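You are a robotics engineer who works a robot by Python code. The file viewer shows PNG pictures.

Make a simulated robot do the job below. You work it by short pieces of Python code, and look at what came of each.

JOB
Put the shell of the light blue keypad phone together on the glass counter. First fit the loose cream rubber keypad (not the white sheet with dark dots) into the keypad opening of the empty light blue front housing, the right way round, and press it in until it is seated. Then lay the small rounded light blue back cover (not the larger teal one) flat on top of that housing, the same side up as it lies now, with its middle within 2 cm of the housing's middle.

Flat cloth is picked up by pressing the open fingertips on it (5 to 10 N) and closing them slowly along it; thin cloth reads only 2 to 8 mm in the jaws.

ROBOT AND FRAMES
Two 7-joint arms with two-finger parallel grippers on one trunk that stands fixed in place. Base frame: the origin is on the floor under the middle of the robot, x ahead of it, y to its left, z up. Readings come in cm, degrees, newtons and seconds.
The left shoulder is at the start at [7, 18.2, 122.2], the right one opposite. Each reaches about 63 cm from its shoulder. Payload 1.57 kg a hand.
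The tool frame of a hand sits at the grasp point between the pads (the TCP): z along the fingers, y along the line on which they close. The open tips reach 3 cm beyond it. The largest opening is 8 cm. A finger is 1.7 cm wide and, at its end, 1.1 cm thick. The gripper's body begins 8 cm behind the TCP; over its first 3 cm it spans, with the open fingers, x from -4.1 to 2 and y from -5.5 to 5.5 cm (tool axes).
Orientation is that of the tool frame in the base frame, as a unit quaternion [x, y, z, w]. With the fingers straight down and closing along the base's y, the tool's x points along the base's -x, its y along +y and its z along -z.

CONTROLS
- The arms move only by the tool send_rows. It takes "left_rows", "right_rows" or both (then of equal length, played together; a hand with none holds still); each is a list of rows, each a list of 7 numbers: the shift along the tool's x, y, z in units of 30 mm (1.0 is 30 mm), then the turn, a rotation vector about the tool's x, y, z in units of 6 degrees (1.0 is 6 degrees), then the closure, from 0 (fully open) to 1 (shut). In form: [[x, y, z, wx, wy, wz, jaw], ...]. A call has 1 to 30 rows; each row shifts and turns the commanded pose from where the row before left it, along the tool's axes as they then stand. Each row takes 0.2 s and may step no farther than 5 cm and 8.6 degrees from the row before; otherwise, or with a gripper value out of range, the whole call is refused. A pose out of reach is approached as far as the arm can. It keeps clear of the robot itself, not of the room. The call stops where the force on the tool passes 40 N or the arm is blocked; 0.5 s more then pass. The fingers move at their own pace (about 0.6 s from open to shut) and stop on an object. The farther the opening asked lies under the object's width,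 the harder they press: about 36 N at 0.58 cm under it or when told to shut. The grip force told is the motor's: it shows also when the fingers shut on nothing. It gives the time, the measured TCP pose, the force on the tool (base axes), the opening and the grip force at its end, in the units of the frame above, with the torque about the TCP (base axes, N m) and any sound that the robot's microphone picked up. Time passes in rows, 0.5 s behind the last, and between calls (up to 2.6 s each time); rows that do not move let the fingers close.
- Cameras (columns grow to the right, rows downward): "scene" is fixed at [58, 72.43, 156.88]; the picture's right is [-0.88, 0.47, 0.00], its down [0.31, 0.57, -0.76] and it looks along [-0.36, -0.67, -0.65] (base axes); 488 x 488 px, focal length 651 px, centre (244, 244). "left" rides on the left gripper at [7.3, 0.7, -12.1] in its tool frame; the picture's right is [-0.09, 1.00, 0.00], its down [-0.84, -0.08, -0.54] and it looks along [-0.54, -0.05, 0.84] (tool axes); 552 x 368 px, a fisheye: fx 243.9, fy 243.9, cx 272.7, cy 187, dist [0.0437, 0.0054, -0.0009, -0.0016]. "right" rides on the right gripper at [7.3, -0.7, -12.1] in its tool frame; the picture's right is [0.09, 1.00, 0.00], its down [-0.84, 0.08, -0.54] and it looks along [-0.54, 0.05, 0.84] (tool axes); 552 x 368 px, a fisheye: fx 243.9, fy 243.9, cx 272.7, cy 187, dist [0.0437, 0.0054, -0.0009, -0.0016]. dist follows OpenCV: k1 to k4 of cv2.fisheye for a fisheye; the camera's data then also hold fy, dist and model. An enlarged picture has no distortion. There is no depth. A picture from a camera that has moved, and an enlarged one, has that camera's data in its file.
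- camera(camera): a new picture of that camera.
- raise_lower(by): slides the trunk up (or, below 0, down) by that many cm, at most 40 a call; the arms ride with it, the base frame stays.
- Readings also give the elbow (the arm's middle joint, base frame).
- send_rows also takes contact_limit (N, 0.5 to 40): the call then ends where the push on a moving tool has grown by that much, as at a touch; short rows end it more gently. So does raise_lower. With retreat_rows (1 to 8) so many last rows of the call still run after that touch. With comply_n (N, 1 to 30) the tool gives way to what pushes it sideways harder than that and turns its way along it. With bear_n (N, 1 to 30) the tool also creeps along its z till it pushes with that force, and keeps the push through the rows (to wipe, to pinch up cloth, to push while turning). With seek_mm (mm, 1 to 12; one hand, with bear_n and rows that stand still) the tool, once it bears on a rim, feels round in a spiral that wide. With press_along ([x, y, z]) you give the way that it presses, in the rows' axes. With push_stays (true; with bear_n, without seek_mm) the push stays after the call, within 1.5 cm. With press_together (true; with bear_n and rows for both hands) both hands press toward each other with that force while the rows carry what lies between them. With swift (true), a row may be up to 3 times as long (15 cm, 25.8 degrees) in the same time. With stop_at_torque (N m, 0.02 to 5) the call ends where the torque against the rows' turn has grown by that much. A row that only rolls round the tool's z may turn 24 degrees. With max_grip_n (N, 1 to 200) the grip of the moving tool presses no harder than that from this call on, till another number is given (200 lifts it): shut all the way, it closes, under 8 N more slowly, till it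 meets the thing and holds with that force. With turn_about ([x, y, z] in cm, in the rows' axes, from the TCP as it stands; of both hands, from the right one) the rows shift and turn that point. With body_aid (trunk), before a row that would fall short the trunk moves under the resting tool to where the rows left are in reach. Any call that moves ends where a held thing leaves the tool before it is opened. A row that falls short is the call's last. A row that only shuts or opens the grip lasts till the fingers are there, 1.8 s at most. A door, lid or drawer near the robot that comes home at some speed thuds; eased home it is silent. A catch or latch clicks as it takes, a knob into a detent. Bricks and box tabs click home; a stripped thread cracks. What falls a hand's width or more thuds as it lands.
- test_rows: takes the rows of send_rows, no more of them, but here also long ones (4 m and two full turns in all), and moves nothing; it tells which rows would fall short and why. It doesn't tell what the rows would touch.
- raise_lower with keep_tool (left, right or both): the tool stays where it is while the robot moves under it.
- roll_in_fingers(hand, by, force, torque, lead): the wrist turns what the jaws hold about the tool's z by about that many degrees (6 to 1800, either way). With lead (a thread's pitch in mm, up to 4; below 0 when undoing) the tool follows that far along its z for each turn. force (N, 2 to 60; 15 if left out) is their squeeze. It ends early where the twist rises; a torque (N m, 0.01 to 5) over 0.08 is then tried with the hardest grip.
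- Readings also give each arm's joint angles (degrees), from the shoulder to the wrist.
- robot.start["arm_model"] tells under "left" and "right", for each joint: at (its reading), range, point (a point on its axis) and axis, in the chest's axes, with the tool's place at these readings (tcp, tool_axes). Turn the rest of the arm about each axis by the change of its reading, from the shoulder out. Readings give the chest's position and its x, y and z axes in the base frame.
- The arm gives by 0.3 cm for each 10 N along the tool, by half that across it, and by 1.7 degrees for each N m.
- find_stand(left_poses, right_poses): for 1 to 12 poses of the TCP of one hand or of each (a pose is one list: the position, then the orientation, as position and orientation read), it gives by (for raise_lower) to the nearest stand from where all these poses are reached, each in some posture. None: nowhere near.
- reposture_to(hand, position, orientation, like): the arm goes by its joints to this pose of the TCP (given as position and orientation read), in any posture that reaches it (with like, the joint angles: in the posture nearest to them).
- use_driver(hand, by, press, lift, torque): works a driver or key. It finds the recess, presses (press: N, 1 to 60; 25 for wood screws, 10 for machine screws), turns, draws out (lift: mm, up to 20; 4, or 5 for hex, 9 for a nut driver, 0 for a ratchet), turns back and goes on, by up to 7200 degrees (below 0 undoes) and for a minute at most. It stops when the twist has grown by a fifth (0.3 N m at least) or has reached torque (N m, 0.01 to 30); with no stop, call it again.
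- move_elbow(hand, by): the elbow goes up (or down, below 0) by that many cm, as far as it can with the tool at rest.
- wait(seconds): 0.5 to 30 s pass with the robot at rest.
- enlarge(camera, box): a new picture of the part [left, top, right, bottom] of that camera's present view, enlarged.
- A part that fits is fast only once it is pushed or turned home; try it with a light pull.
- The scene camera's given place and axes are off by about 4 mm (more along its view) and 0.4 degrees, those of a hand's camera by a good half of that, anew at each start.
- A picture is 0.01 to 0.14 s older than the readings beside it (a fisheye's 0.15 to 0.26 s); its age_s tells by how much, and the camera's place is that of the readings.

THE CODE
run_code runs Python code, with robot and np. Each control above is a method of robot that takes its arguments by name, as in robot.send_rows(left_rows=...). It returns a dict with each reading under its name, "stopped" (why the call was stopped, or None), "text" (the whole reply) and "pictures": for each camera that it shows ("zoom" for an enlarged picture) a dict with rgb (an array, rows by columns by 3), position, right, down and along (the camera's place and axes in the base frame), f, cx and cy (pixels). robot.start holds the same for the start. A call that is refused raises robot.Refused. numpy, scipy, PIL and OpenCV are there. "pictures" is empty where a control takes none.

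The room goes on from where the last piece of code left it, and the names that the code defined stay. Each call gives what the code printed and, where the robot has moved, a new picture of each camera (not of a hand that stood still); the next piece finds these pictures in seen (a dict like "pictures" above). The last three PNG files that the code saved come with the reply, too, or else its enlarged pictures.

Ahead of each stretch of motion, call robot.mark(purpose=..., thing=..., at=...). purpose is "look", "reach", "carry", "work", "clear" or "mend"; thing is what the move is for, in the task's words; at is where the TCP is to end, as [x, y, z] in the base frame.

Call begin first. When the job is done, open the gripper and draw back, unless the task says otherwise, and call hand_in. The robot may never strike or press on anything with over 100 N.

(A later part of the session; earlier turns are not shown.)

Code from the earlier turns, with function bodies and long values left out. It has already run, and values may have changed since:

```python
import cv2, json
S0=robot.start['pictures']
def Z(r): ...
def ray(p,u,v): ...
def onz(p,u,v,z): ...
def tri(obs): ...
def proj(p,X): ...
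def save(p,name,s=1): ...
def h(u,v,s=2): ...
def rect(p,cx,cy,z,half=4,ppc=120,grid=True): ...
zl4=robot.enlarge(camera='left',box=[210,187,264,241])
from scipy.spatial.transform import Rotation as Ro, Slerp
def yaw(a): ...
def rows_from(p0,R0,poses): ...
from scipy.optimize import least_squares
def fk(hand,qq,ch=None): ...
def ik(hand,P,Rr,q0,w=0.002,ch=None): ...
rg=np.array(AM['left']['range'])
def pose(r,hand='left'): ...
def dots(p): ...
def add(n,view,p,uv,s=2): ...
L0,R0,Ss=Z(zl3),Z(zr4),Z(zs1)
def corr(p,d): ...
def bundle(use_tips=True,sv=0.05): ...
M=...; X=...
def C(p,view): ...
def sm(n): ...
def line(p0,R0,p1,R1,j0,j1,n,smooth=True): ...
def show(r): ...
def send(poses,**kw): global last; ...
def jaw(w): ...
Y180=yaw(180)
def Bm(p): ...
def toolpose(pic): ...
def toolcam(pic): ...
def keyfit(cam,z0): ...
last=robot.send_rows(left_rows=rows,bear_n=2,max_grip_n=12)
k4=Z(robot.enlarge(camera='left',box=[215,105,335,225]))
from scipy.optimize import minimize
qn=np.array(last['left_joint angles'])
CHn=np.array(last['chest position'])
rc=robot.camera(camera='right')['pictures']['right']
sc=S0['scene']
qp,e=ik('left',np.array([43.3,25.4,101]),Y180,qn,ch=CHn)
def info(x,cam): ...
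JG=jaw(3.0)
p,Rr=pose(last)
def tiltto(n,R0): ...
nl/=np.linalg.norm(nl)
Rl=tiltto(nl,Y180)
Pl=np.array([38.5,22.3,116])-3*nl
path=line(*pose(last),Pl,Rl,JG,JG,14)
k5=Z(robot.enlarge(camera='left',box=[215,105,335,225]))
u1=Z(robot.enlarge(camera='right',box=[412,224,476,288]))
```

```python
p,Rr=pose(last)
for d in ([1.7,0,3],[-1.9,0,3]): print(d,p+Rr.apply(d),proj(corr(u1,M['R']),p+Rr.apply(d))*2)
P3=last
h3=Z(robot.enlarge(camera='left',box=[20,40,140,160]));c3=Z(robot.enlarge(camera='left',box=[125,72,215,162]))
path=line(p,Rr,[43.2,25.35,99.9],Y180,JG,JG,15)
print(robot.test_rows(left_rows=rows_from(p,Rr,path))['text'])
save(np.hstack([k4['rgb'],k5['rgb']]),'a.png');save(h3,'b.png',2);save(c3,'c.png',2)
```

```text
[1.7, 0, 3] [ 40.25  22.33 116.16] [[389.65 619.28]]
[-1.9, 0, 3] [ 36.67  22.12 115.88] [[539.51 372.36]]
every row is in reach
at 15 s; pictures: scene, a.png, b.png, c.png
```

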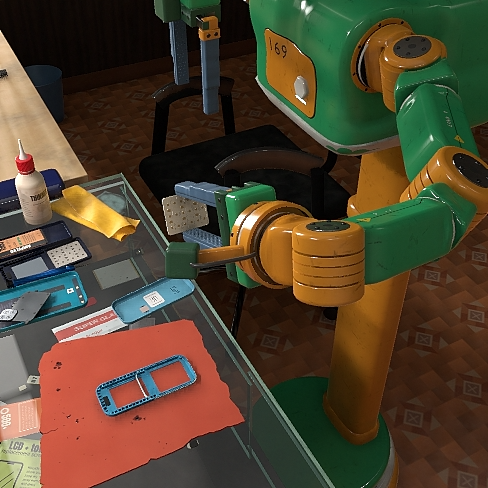

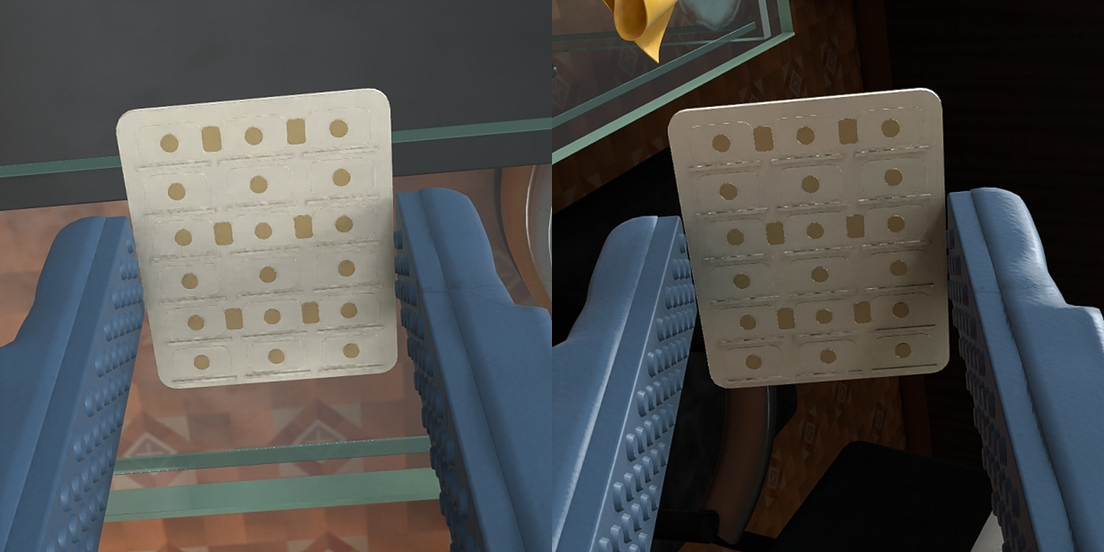

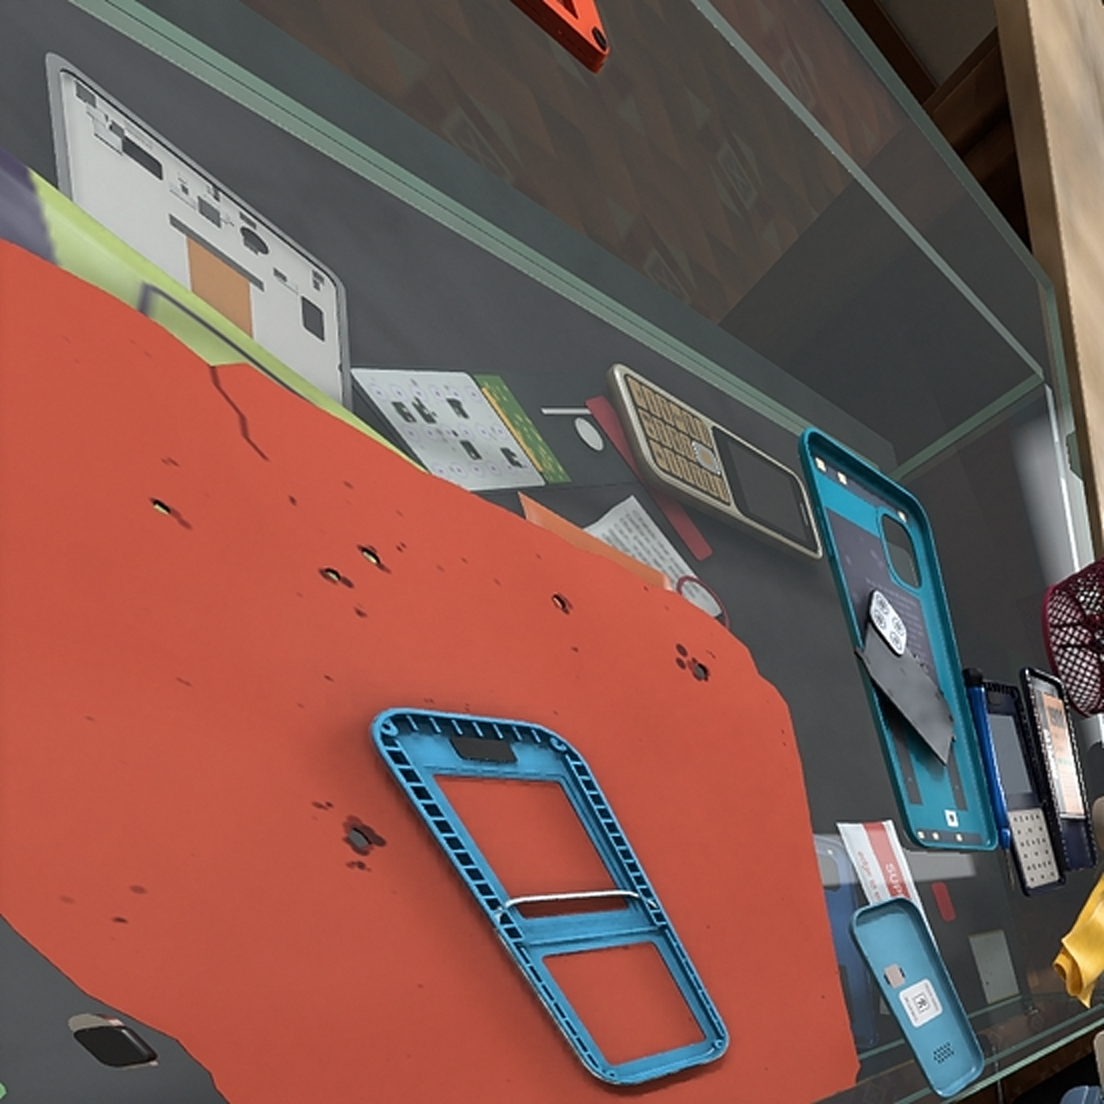

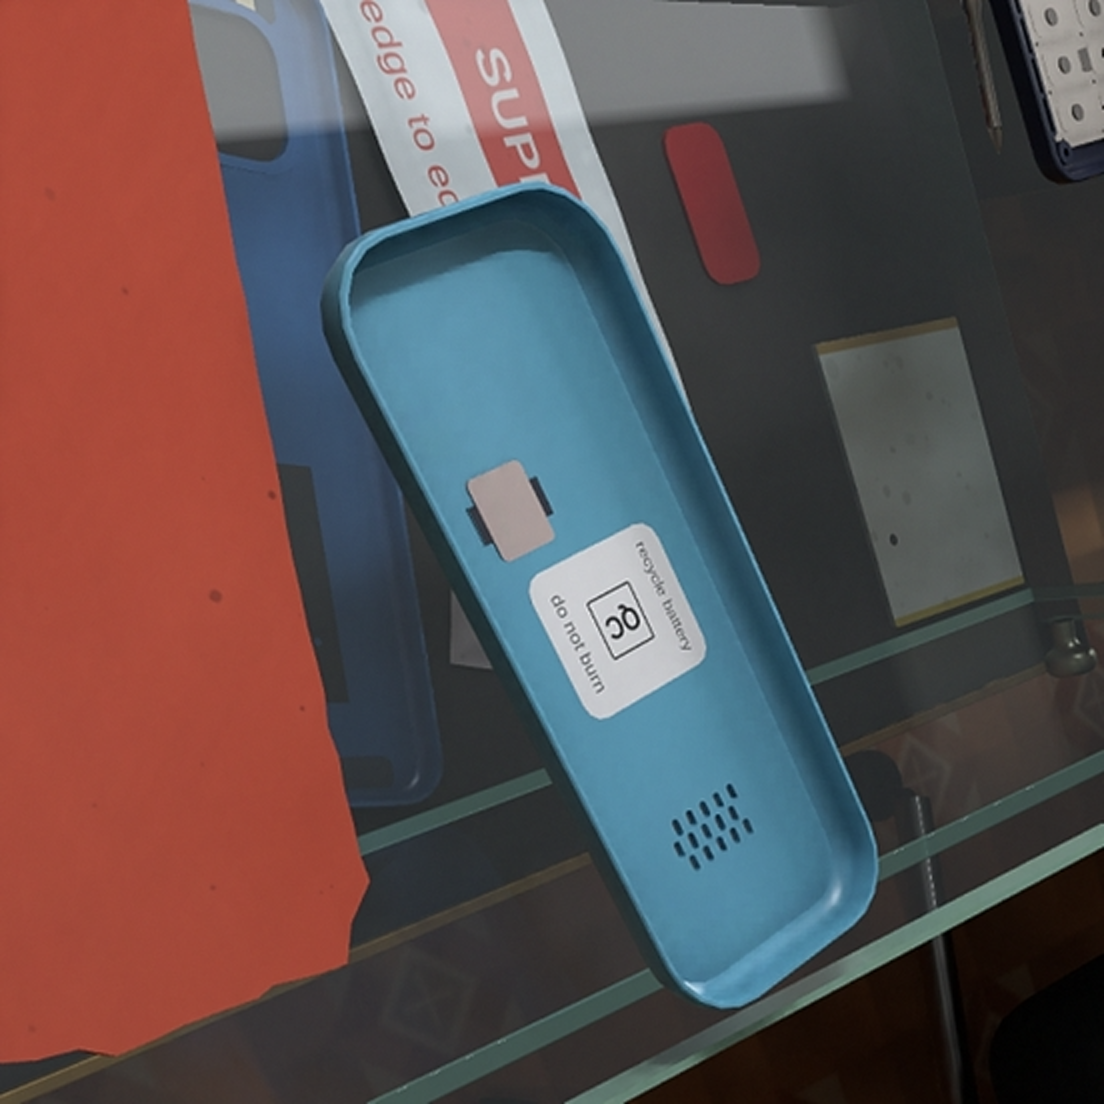

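```python
robot.mark(purpose='carry',thing='cream rubber keypad',at=[43.25,25.4,98.9])
P4=send(path)
k6=Z(robot.enlarge(camera='left',box=[215,95,335,215]))
w6=Z(robot.enlarge(camera='left',box=[170,10,370,210]))
print('tool',keyfit(toolcam(k6),2.95),toolpose(k6)[0])
save(k6,'a.png',2);save(w6,'b.png',2)
s6=Z(robot.enlarge(camera='scene',box=[125,335,206,416]));r6=Z(robot.enlarge(camera='right',box=[370,175,416,221]))
save(np.hstack([cv2.resize(s6['rgb'],(552,552)),r6['rgb']]),'c.png',1.5)
```

```text
{'stopped': None, 't': 18.0, 'left_position': [43.42, 25.38, 99.71], 'left_orientation': [1.0, -0.001, 0.002, 0.0], 'left_force': [0.5, 0.1, 0.1], 'left_wrist_torque': [-0.02, -0.01, 0.04], 'left_finger_gap': 3.83, 'left_gripper_force': 10.2, 'left_joint angles': [80.2, 44.9, -77.0, 72.0, -98.8, 93.2, 26.1], 'left_elbow': [23.93, 31.99, 119.89]}
left joints allow a turn about the tool's z of: [190.0, -150.0]
tool (array([ 0.05, -0.02,  3.  ,  0.01]), 18, 0.1) [43.42 25.35 99.79]
at 18 s; pictures: scene, left, a.png, b.png, c.png
```

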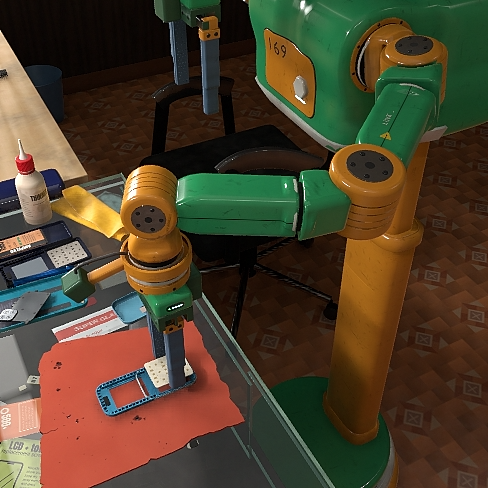

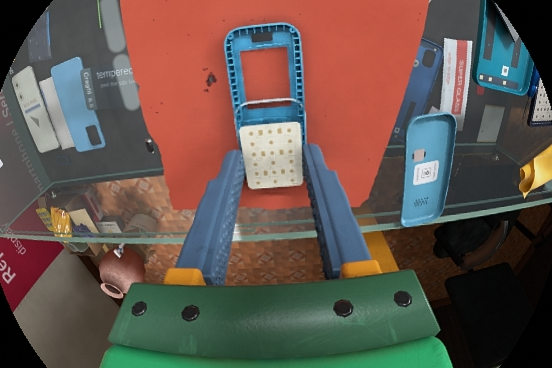

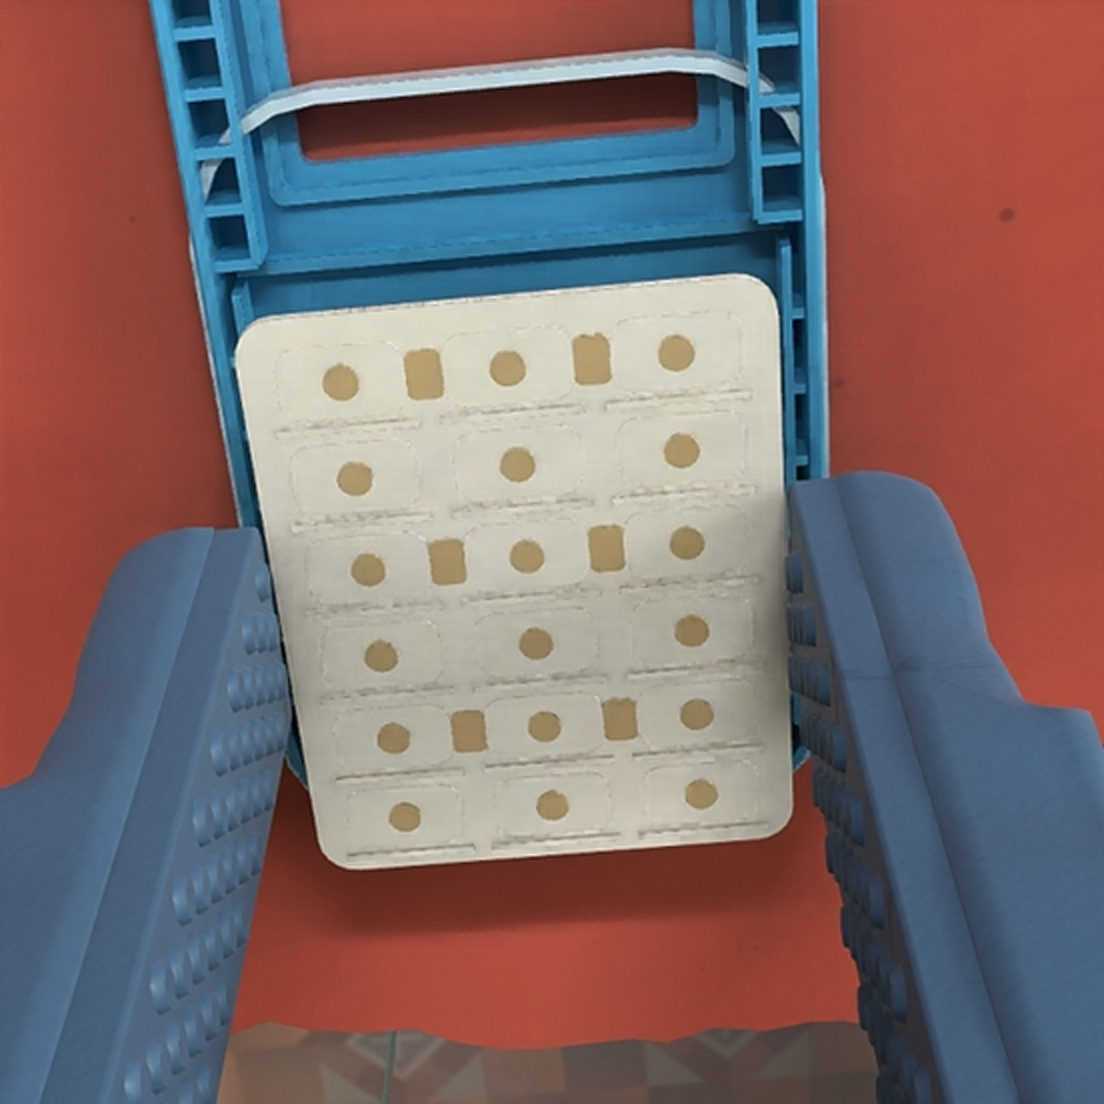

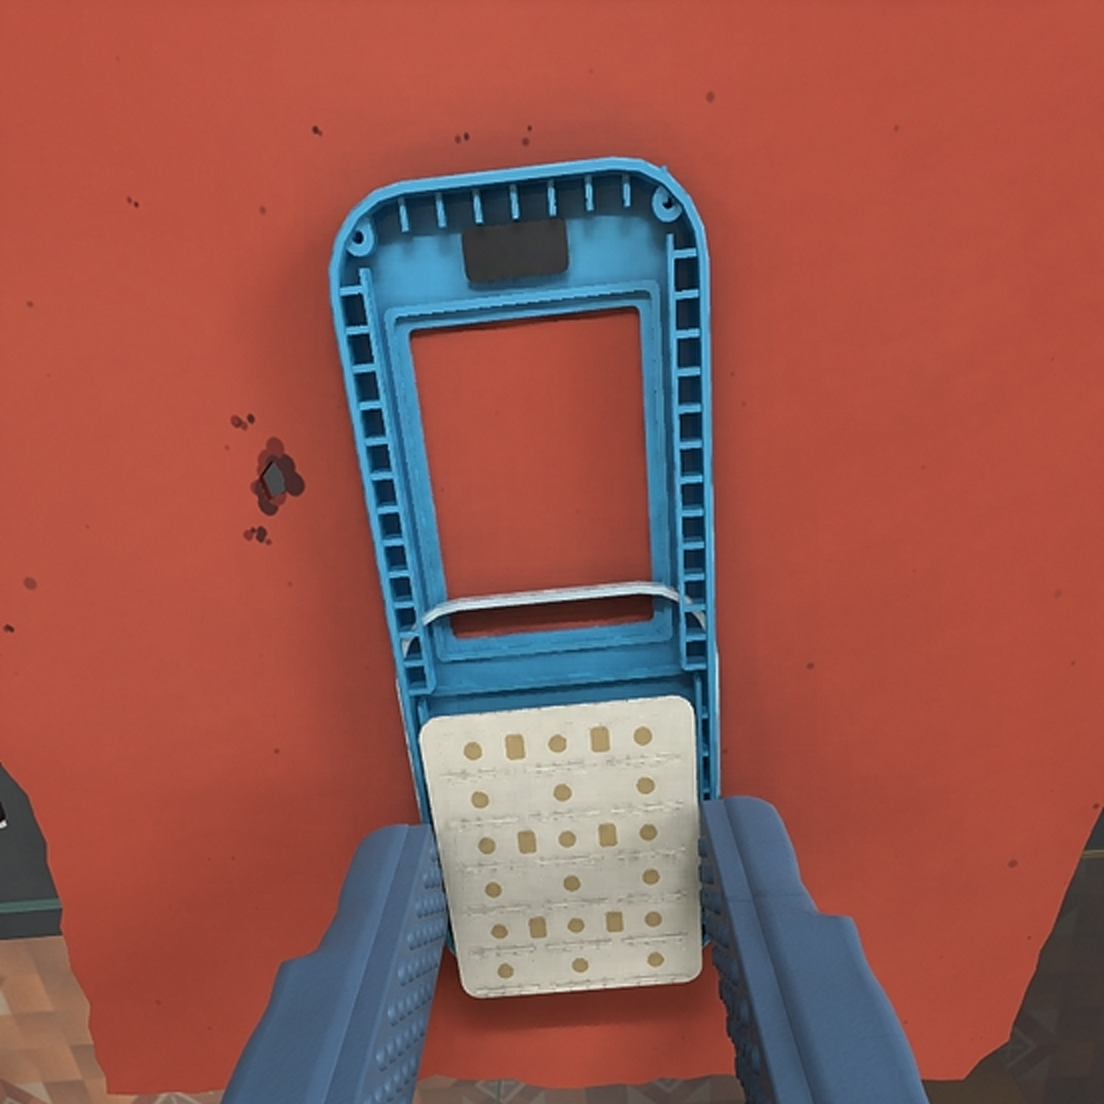

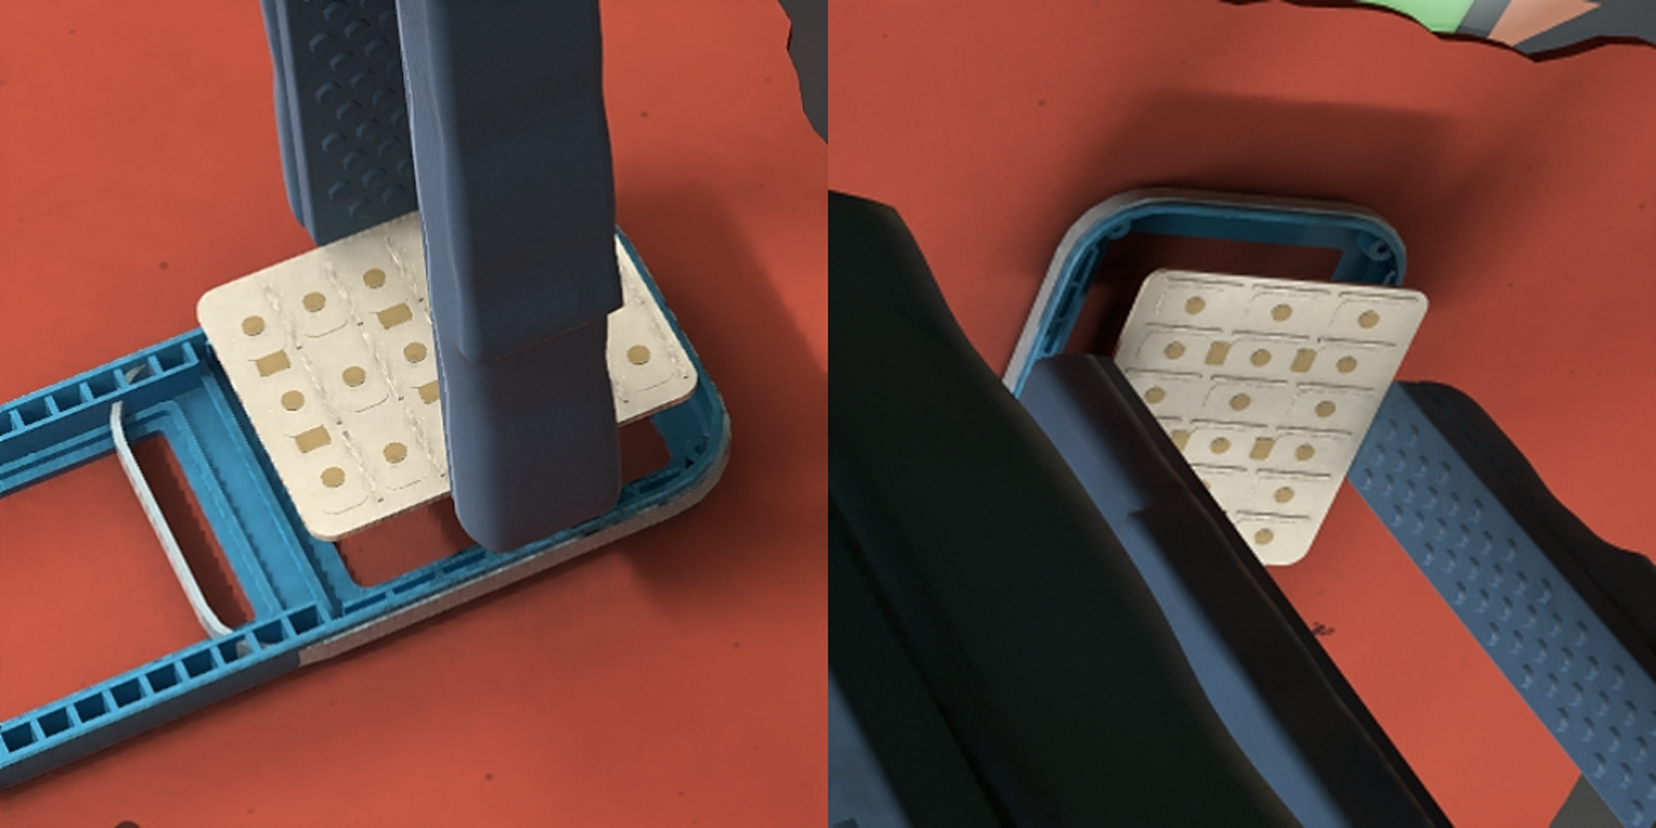

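```python
def locate(pic,lm,cam='L'):
    f=lambda d:np.r_[np.concatenate([proj(corr(p_,M[cam]+d),X[n])[0]-uv for n,p_,uv in lm])/0.4,d/[.15,.15,.15,.15,.15,.15]]
    s=least_squares(f,np.zeros(6));print('loc',s.x,'rms',np.sqrt(np.mean(s.fun[:-6]**2))*0.4);return M[cam]+s.x
lm=[(n,w6,np.array(h(*uv))) for n,uv in dict(C=(810,665),D=(276,750),F=(9,628),G=(30,583),H=(250,418),I=(316,130),b3=(668,204),b4=(358,238)).items()]
lm+=[('C',k6,np.array(h(1007,214))),('D',k6,np.array(h(132,218)))][:1]
d6=locate(w6,lm)
cw=corr(k6,d6)
print('left',keyfit(cw,96.8))
cs=C(s6,'S0')
def tridots(ca,cb,z0):
    A=[(c,onz(ca,*c,z0)) for c,a in dots(ca)];out=[]
    for c,a in dots(cb):
        Xb=onz(cb,*c,z0);k=np.argmin([np.linalg.norm(Xb-e[1]) for e in A])
        if np.linalg.norm(Xb-A[k][1])<0.3: out.append((tri([(ca,*A[k][0]),(cb,*c)]),int(a)))
    return out
for t in tridots(cw,cs,96.8): print(t)
save(np.hstack([rect(corr(w6,d6),46.3,25.4,95.82,6.2,70),rect(C(Ss,'S0'),46.3,25.4,95.82,6.2,70)]),'a.png')
save(rect(cw,44.5,25.4,95.82,3,170),'b.png')
c6=Z(robot.enlarge(camera='left',box=[365,108,489,232]))
save(np.hstack([rect(corr(c6,d6),40.4,12.5,95.8,6.2,70),rect(C(Z(zl4),'L0'),40.4,12.5,95.8,6.2,70)]),'c.png')
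```

```text
loc [-0.03  0.15 -0.09 -0.05 -0.06 -0.16] rms 0.36980055791679795
left (array([43.39, 25.43, 96.93,  0.02]), 18, 0.16)
((array([43.79, 24.23, 96.92]), [0.02, 0.02]), 111)
((array([44.52, 24.22, 96.92]), [0.02, 0.02]), 114)
((array([43.79, 24.83, 96.91]), [0.02, 0.02]), 191)
((array([45.26, 24.22, 96.92]), [0.02, 0.02]), 111)
((array([43.79, 25.44, 96.93]), [0.02, 0.02]), 113)
((array([41.57, 26.64, 96.93]), [0.02, 0.02]), 113)
((array([45.27, 24.83, 96.91]), [0.02, 0.02]), 191)
((array([44.53, 25.43, 96.93]), [0.02, 0.02]), 111)
((array([43.84, 26.04, 96.95]), [0.05, 0.05]), 109)
((array([45.27, 25.43, 96.93]), [0.02, 0.02]), 114)
((array([45.27, 26.04, 96.92]), [0.02, 0.02]), 203)
((array([44.53, 26.64, 96.93]), [0.02, 0.02]), 118)
((array([45.27, 26.64, 96.93]), [0.02, 0.02]), 126)
at 18 s; pictures: a.png, b.png, c.png
```

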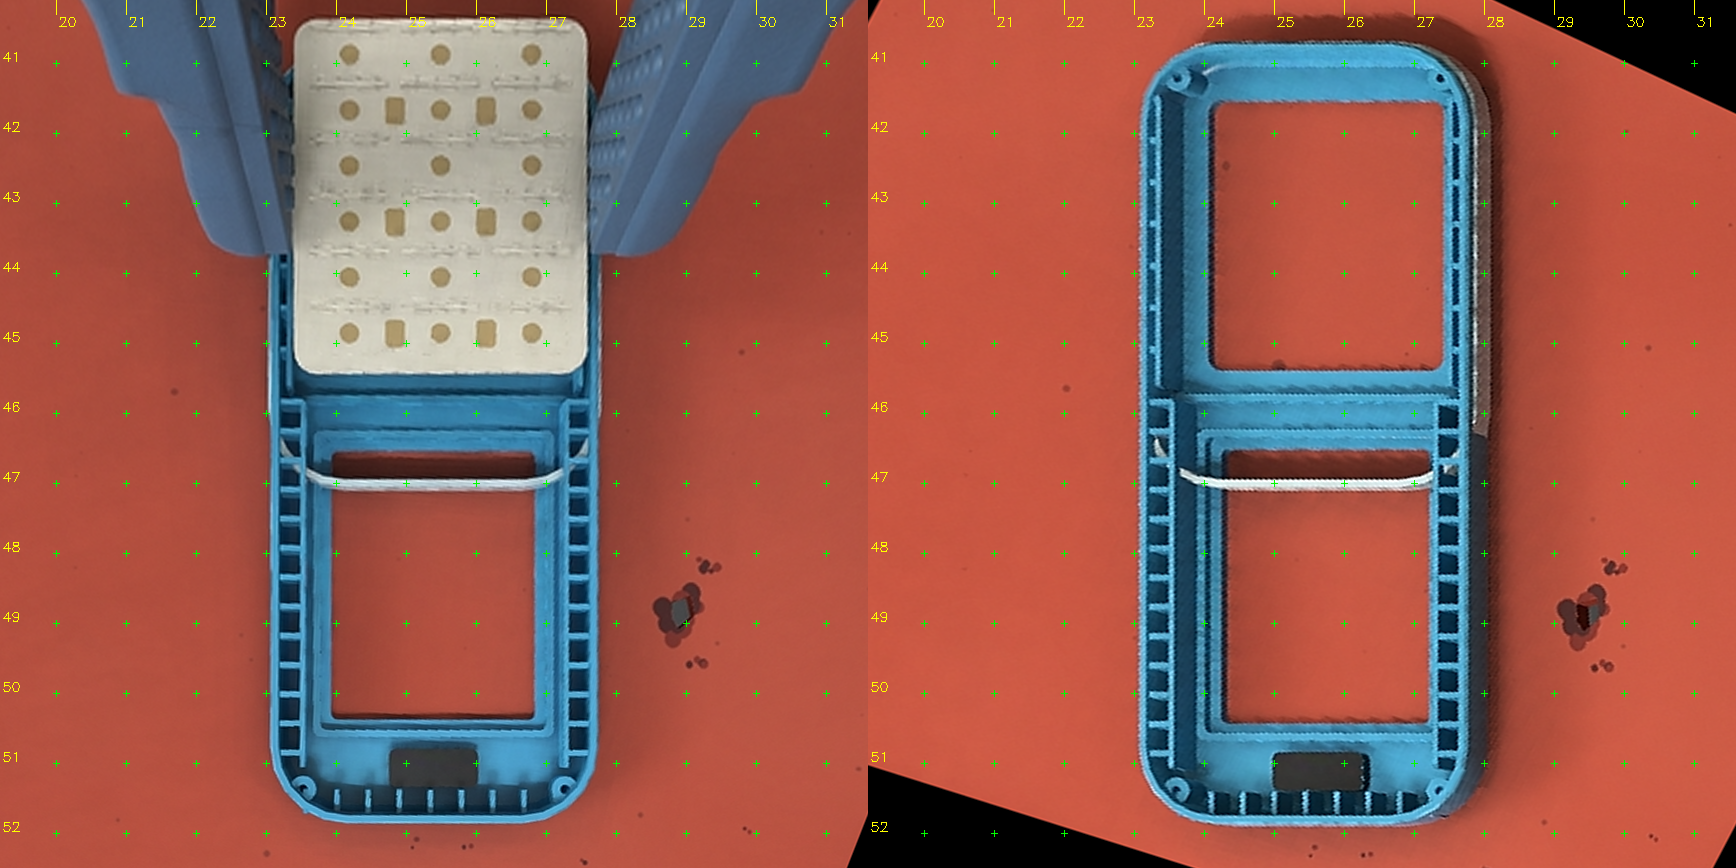

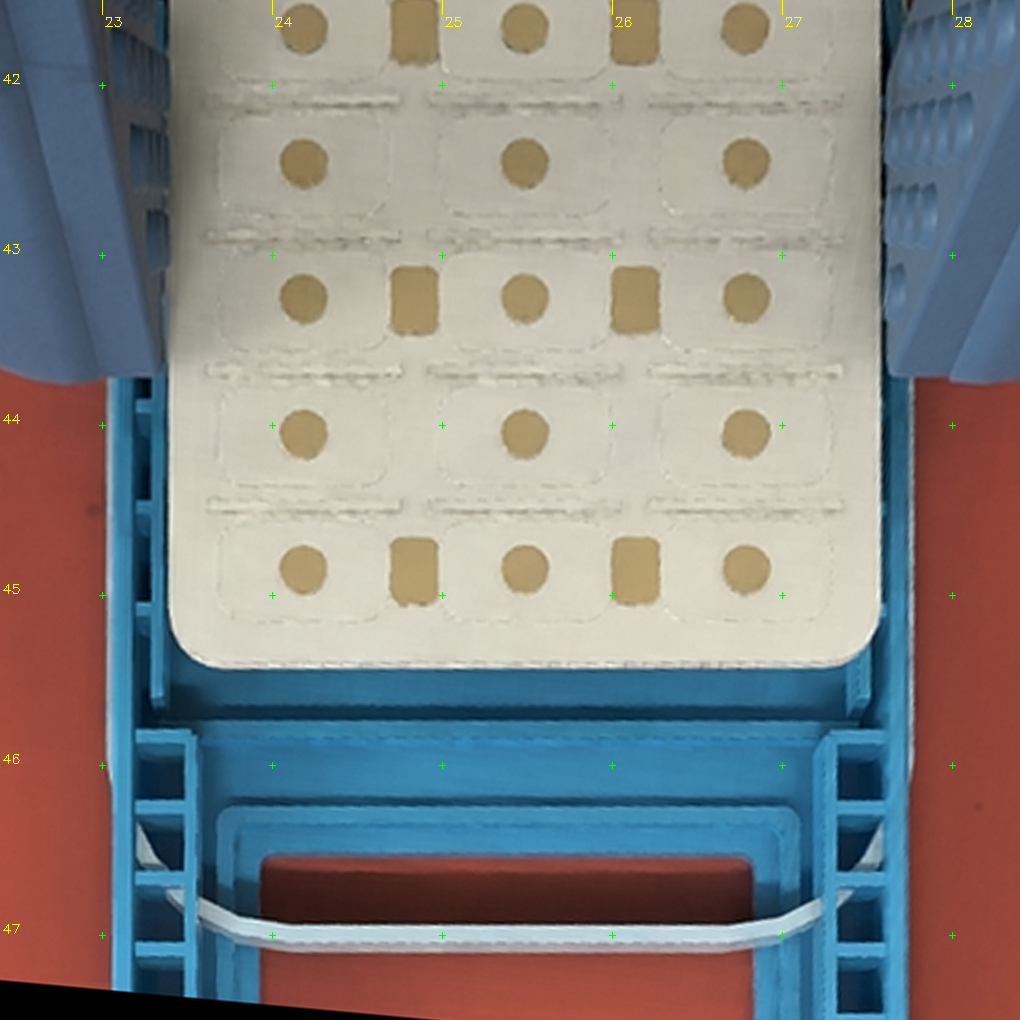

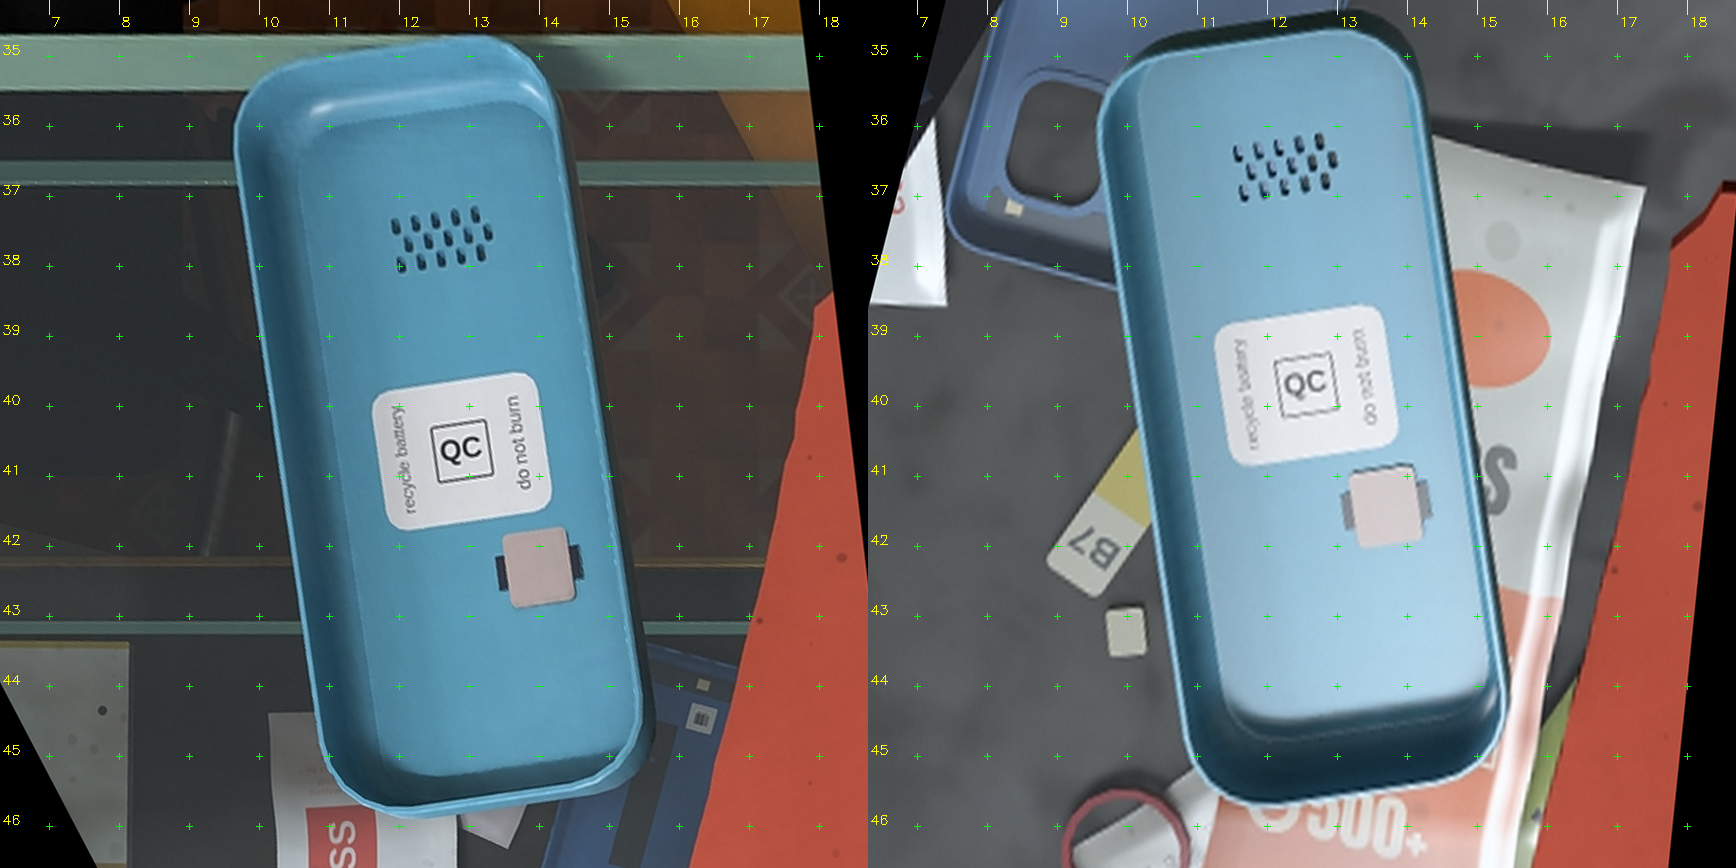

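```python
def wrows(steps,j):
    Rr=pose(last)[1]
    return [[*map(float,Rr.inv().apply(s)/3),0,0,0,float(j)] for s in steps]
last=robot.send_rows(left_rows=wrows([(-0.04,-0.01,-0.15),(-0.05,-0.01,-0.25),(-0.04,0,-0.2),(0,0,-0.12),(0,0,-0.07)],JG),contact_limit=3);show(last)
def speck(pic,uv,r=5):
    g=pic['rgb'][...,0].astype(float);u,v=int(round(uv[0])),int(round(uv[1]))
    if min(u,v)<r+4 or max(u,v)>g.shape[0]-r-5: return None
    b=cv2.GaussianBlur(g,(0,0),1.0)[v-r:v+r+1,u-r:u+r+1];k=np.unravel_index(b.argmin(),b.shape);v+=k[0]-r;u+=k[1]-r
    w=g[v-3:v+4,u-3:u+4];w=np.clip(np.percentile(w,80)-w-0.3*(np.percentile(w,80)-w.min()),0,None);yy,xx=np.mgrid[-3:4,-3:4]
    return np.array([u+(w*xx).sum()/w.sum(),v+(w*yy).sum()/w.sum()])
cw6=corr(w6,d6)
SP=[]
for i,uv in enumerate([(810,665),(276,750),(30,583),(316,130),(710,96),(262,210),(30,303),(1012,863),(896,128)]):
    u=speck(w6,h(*uv),2);X[f's{i}']=onz(cw6,*u,95.275);SP.append(f's{i}')
def relocate(w,guess_shift):
    g=dict(w);[g.__setitem__(k,cw6[k]) for k in('right','down','along')];g['position']=cw6['position']+guess_shift
    lm=[]
    for n in SP:
        u=speck(w,proj(g,X[n])[0],9)
        if u is not None: lm.append((n,w,u))
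    print(len(lm));return locate(w,lm)
k7=Z(robot.enlarge(camera='left',box=[215,95,335,215]));w7=Z(robot.enlarge(camera='left',box=[170,10,370,210]))
d7=relocate(w7,np.array([-0.13,0,-0.79]))
print('left',keyfit(corr(k7,d7),96.1),'tool',keyfit(toolcam(k7),2.95))
s7=Z(robot.enlarge(camera='scene',box=[125,335,206,416]));r7=Z(robot.enlarge(camera='right',box=[370,175,416,221]))
for t in tridots(corr(k7,d7),C(s7,'S0'),96.1)[-4:]: print(t)
save(k7,'a.png',2);save(np.hstack([cv2.resize(s7['rgb'],(552,552)),r7['rgb']]),'c.png',1.5)
```

```text
{'stopped': None, 't': 19.4, 'left_position': [43.22, 25.34, 99.0], 'left_orientation': [1.0, 0.0, 0.003, 0.0], 'left_force': [-0.1, -0.8, -0.8], 'left_wrist_torque': [-0.02, -0.02, 0.01], 'left_finger_gap': 3.83, 'left_gripper_force': 10.0, 'left_joint angles': [78.9, 45.3, -77.2, 72.9, -99.1, 92.0, 26.5], 'left_elbow': [23.79, 32.38, 119.47]}
left joints allow a turn about the tool's z of: [190.0, -150.0]
7
loc [-0.05  0.12 -0.07 -0.04 -0.02 -0.06] rms 0.05511190944392235
left (array([43.27, 25.45, 96.09, -0.01]), 18, 0.16) tool (array([ 0.05, -0.02,  3.  , -0.  ]), 18, 0.1)
((array([45.15, 25.45, 96.18]), [0.0, 0.0]), 116)
((array([45.15, 26.05, 96.16]), [0.0, 0.0]), 202)
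((array([44.41, 26.65, 96.18]), [0.0, 0.0]), 115)
((array([45.15, 26.65, 96.18]), [0.0, 0.0]), 117)
at 19 s; pictures: scene, left, a.png, c.png
```

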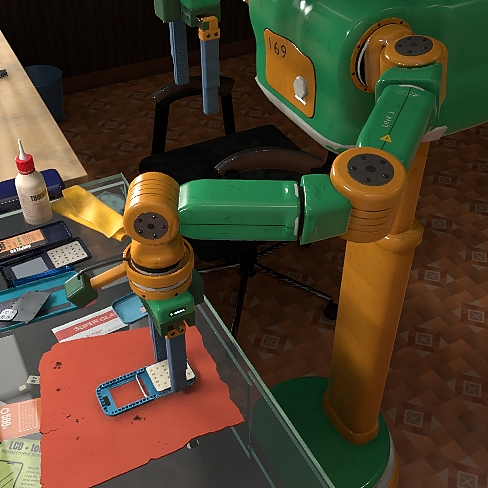

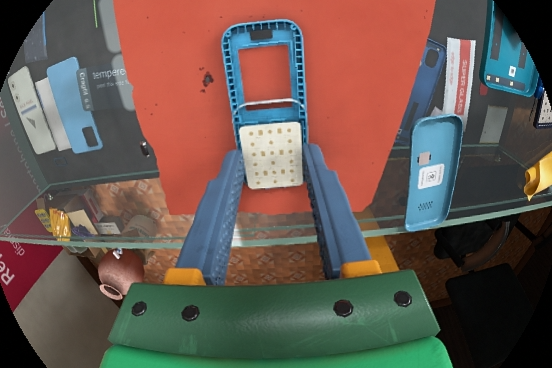

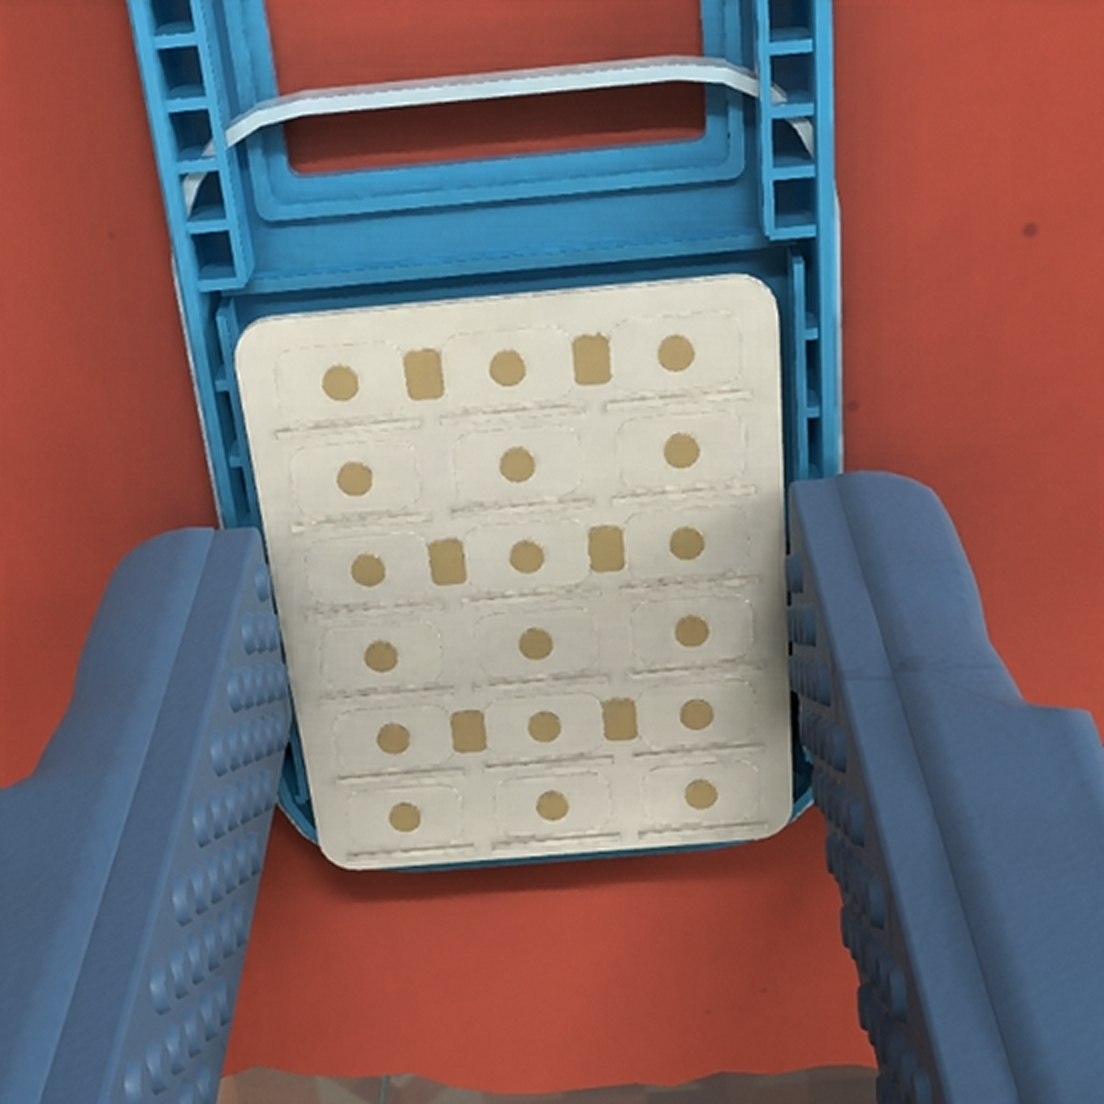

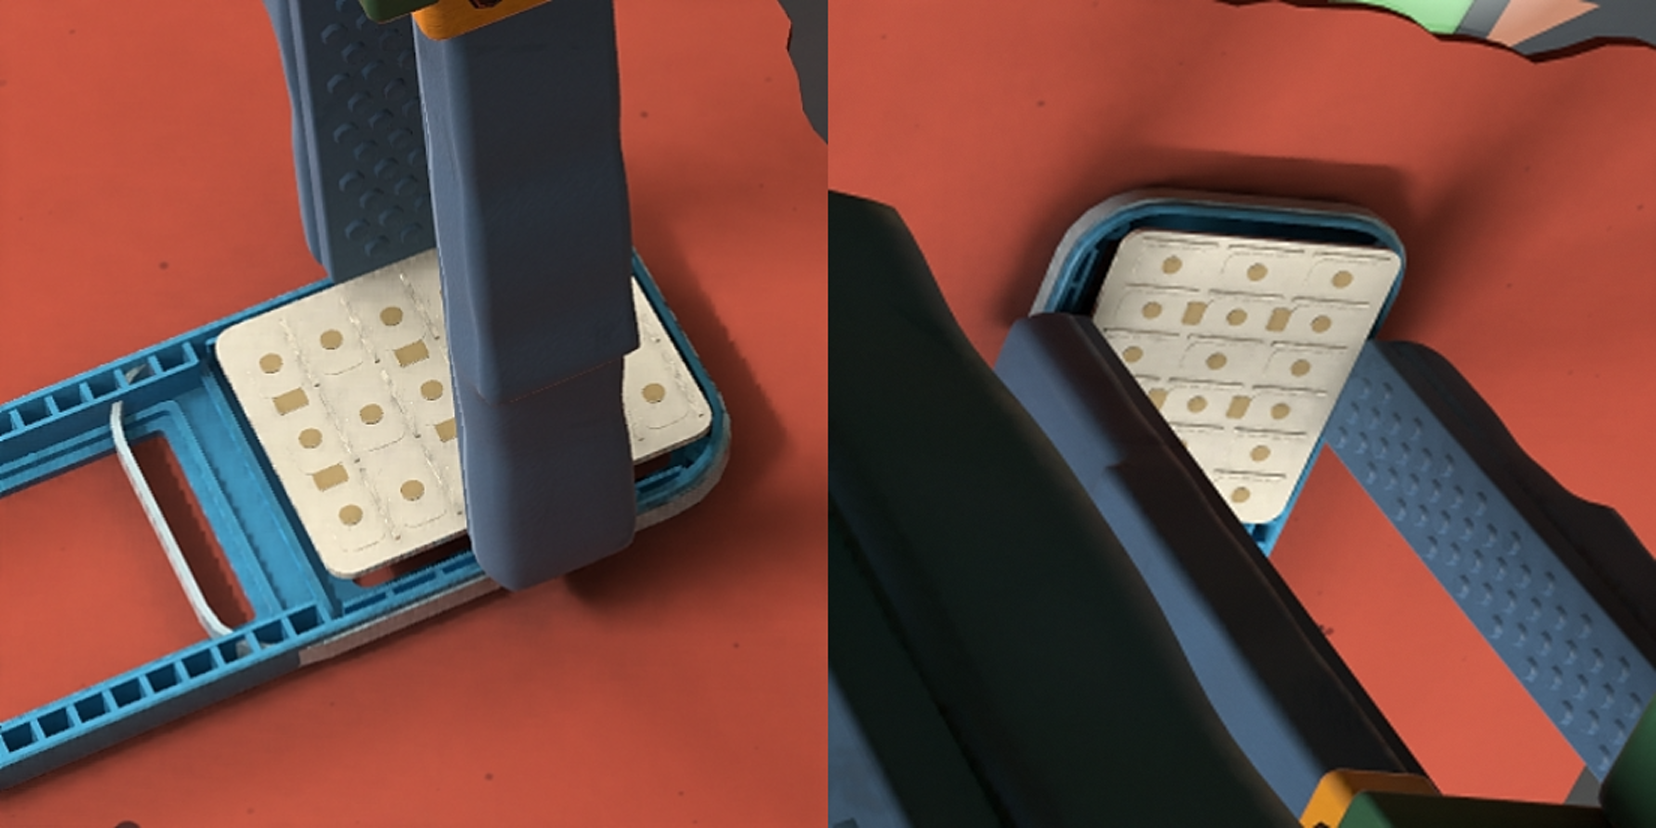

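```python
last=robot.send_rows(left_rows=wrows([(0.005,-0.025,-0.05),(0.005,-0.025,-0.05)]+[(0,0,-0.04)]*10,JG),contact_limit=2.5);show(last)
def measure(z,shift):
    global k7,w7,d7,s7,r7
    k7=Z(robot.enlarge(camera='left',box=[215,95,335,215]));w7=Z(robot.enlarge(camera='left',box=[170,10,370,210]))
    s7=Z(robot.enlarge(camera='scene',box=[125,335,206,416]));r7=Z(robot.enlarge(camera='right',box=[370,175,416,221]))
    save(k7,'a.png',2);save(np.hstack([cv2.resize(s7['rgb'],(552,552)),r7['rgb']]),'c.png',1.5)
    d7=relocate(w7,np.array(shift))
    print('left',keyfit(corr(k7,d7),z),'tool',keyfit(toolcam(k7),2.95))
    for t in tridots(corr(k7,d7),C(s7,'S0'),z): print(t)
measure(96.0,[-0.12,0,-0.96])
```

```text
{'stopped': "stopped in row 11 (left hand): the force on the tool changed by as much as was asked; the commanded pose now lies on the row's line, as far along as the tool got", 't': 22.2, 'left_position': [43.16, 25.31, 98.79], 'left_orientation': [1.0, 0.0, 0.003, 0.0], 'left_force': [0.2, -0.5, -0.4], 'left_wrist_torque': [-0.01, 0.0, -0.01], 'left_finger_gap': 3.86, 'left_gripper_force': 10.3, 'left_joint angles': [78.7, 45.2, -77.3, 72.9, -99.2, 91.7, 26.6], 'left_elbow': [23.59, 32.14, 119.64]}
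left joints allow a turn about the tool's z of: [190.0, -150.0]
stopped in row 11 (left hand): the force on the tool changed by as much as was asked; the commanded pose now lies on the row's line, as far along as the tool got
7
loc [-0.09  0.07 -0.04 -0.06 -0.04 -0.01] rms 0.06052453327818236
left (array([43.28, 25.4 , 95.9 , -0.06]), 18, 0.16) tool (array([ 0.05, -0.02,  3.  ,  0.03]), 18, 0.08)
((array([43.67, 24.19, 95.95]), [0.0, 0.0]), 111)
((array([44.41, 24.19, 95.96]), [0.0, 0.0]), 109)
((array([43.67, 24.8 , 95.94]), [0.0, 0.0]), 192)
((array([45.15, 24.19, 95.96]), [0.0, 0.0]), 108)
((array([43.67, 25.4 , 95.96]), [0.01, 0.01]), 109)
((array([41.45, 26.61, 95.94]), [0.0, 0.0]), 114)
((array([45.15, 24.8 , 95.95]), [0.0, 0.0]), 188)
((array([44.41, 25.4 , 95.96]), [0.0, 0.0]), 112)
((array([43.72, 26.  , 95.98]), [0.03, 0.03]), 112)
((array([45.15, 25.4 , 95.97]), [0.01, 0.01]), 114)
((array([45.16, 26.  , 95.95]), [0.0, 0.0]), 201)
((array([44.41, 26.6 , 95.96]), [0.01, 0.01]), 116)
((array([45.15, 26.6 , 95.96]), [0.01, 0.01]), 119)
at 22 s; pictures: scene, a.png, c.png
```

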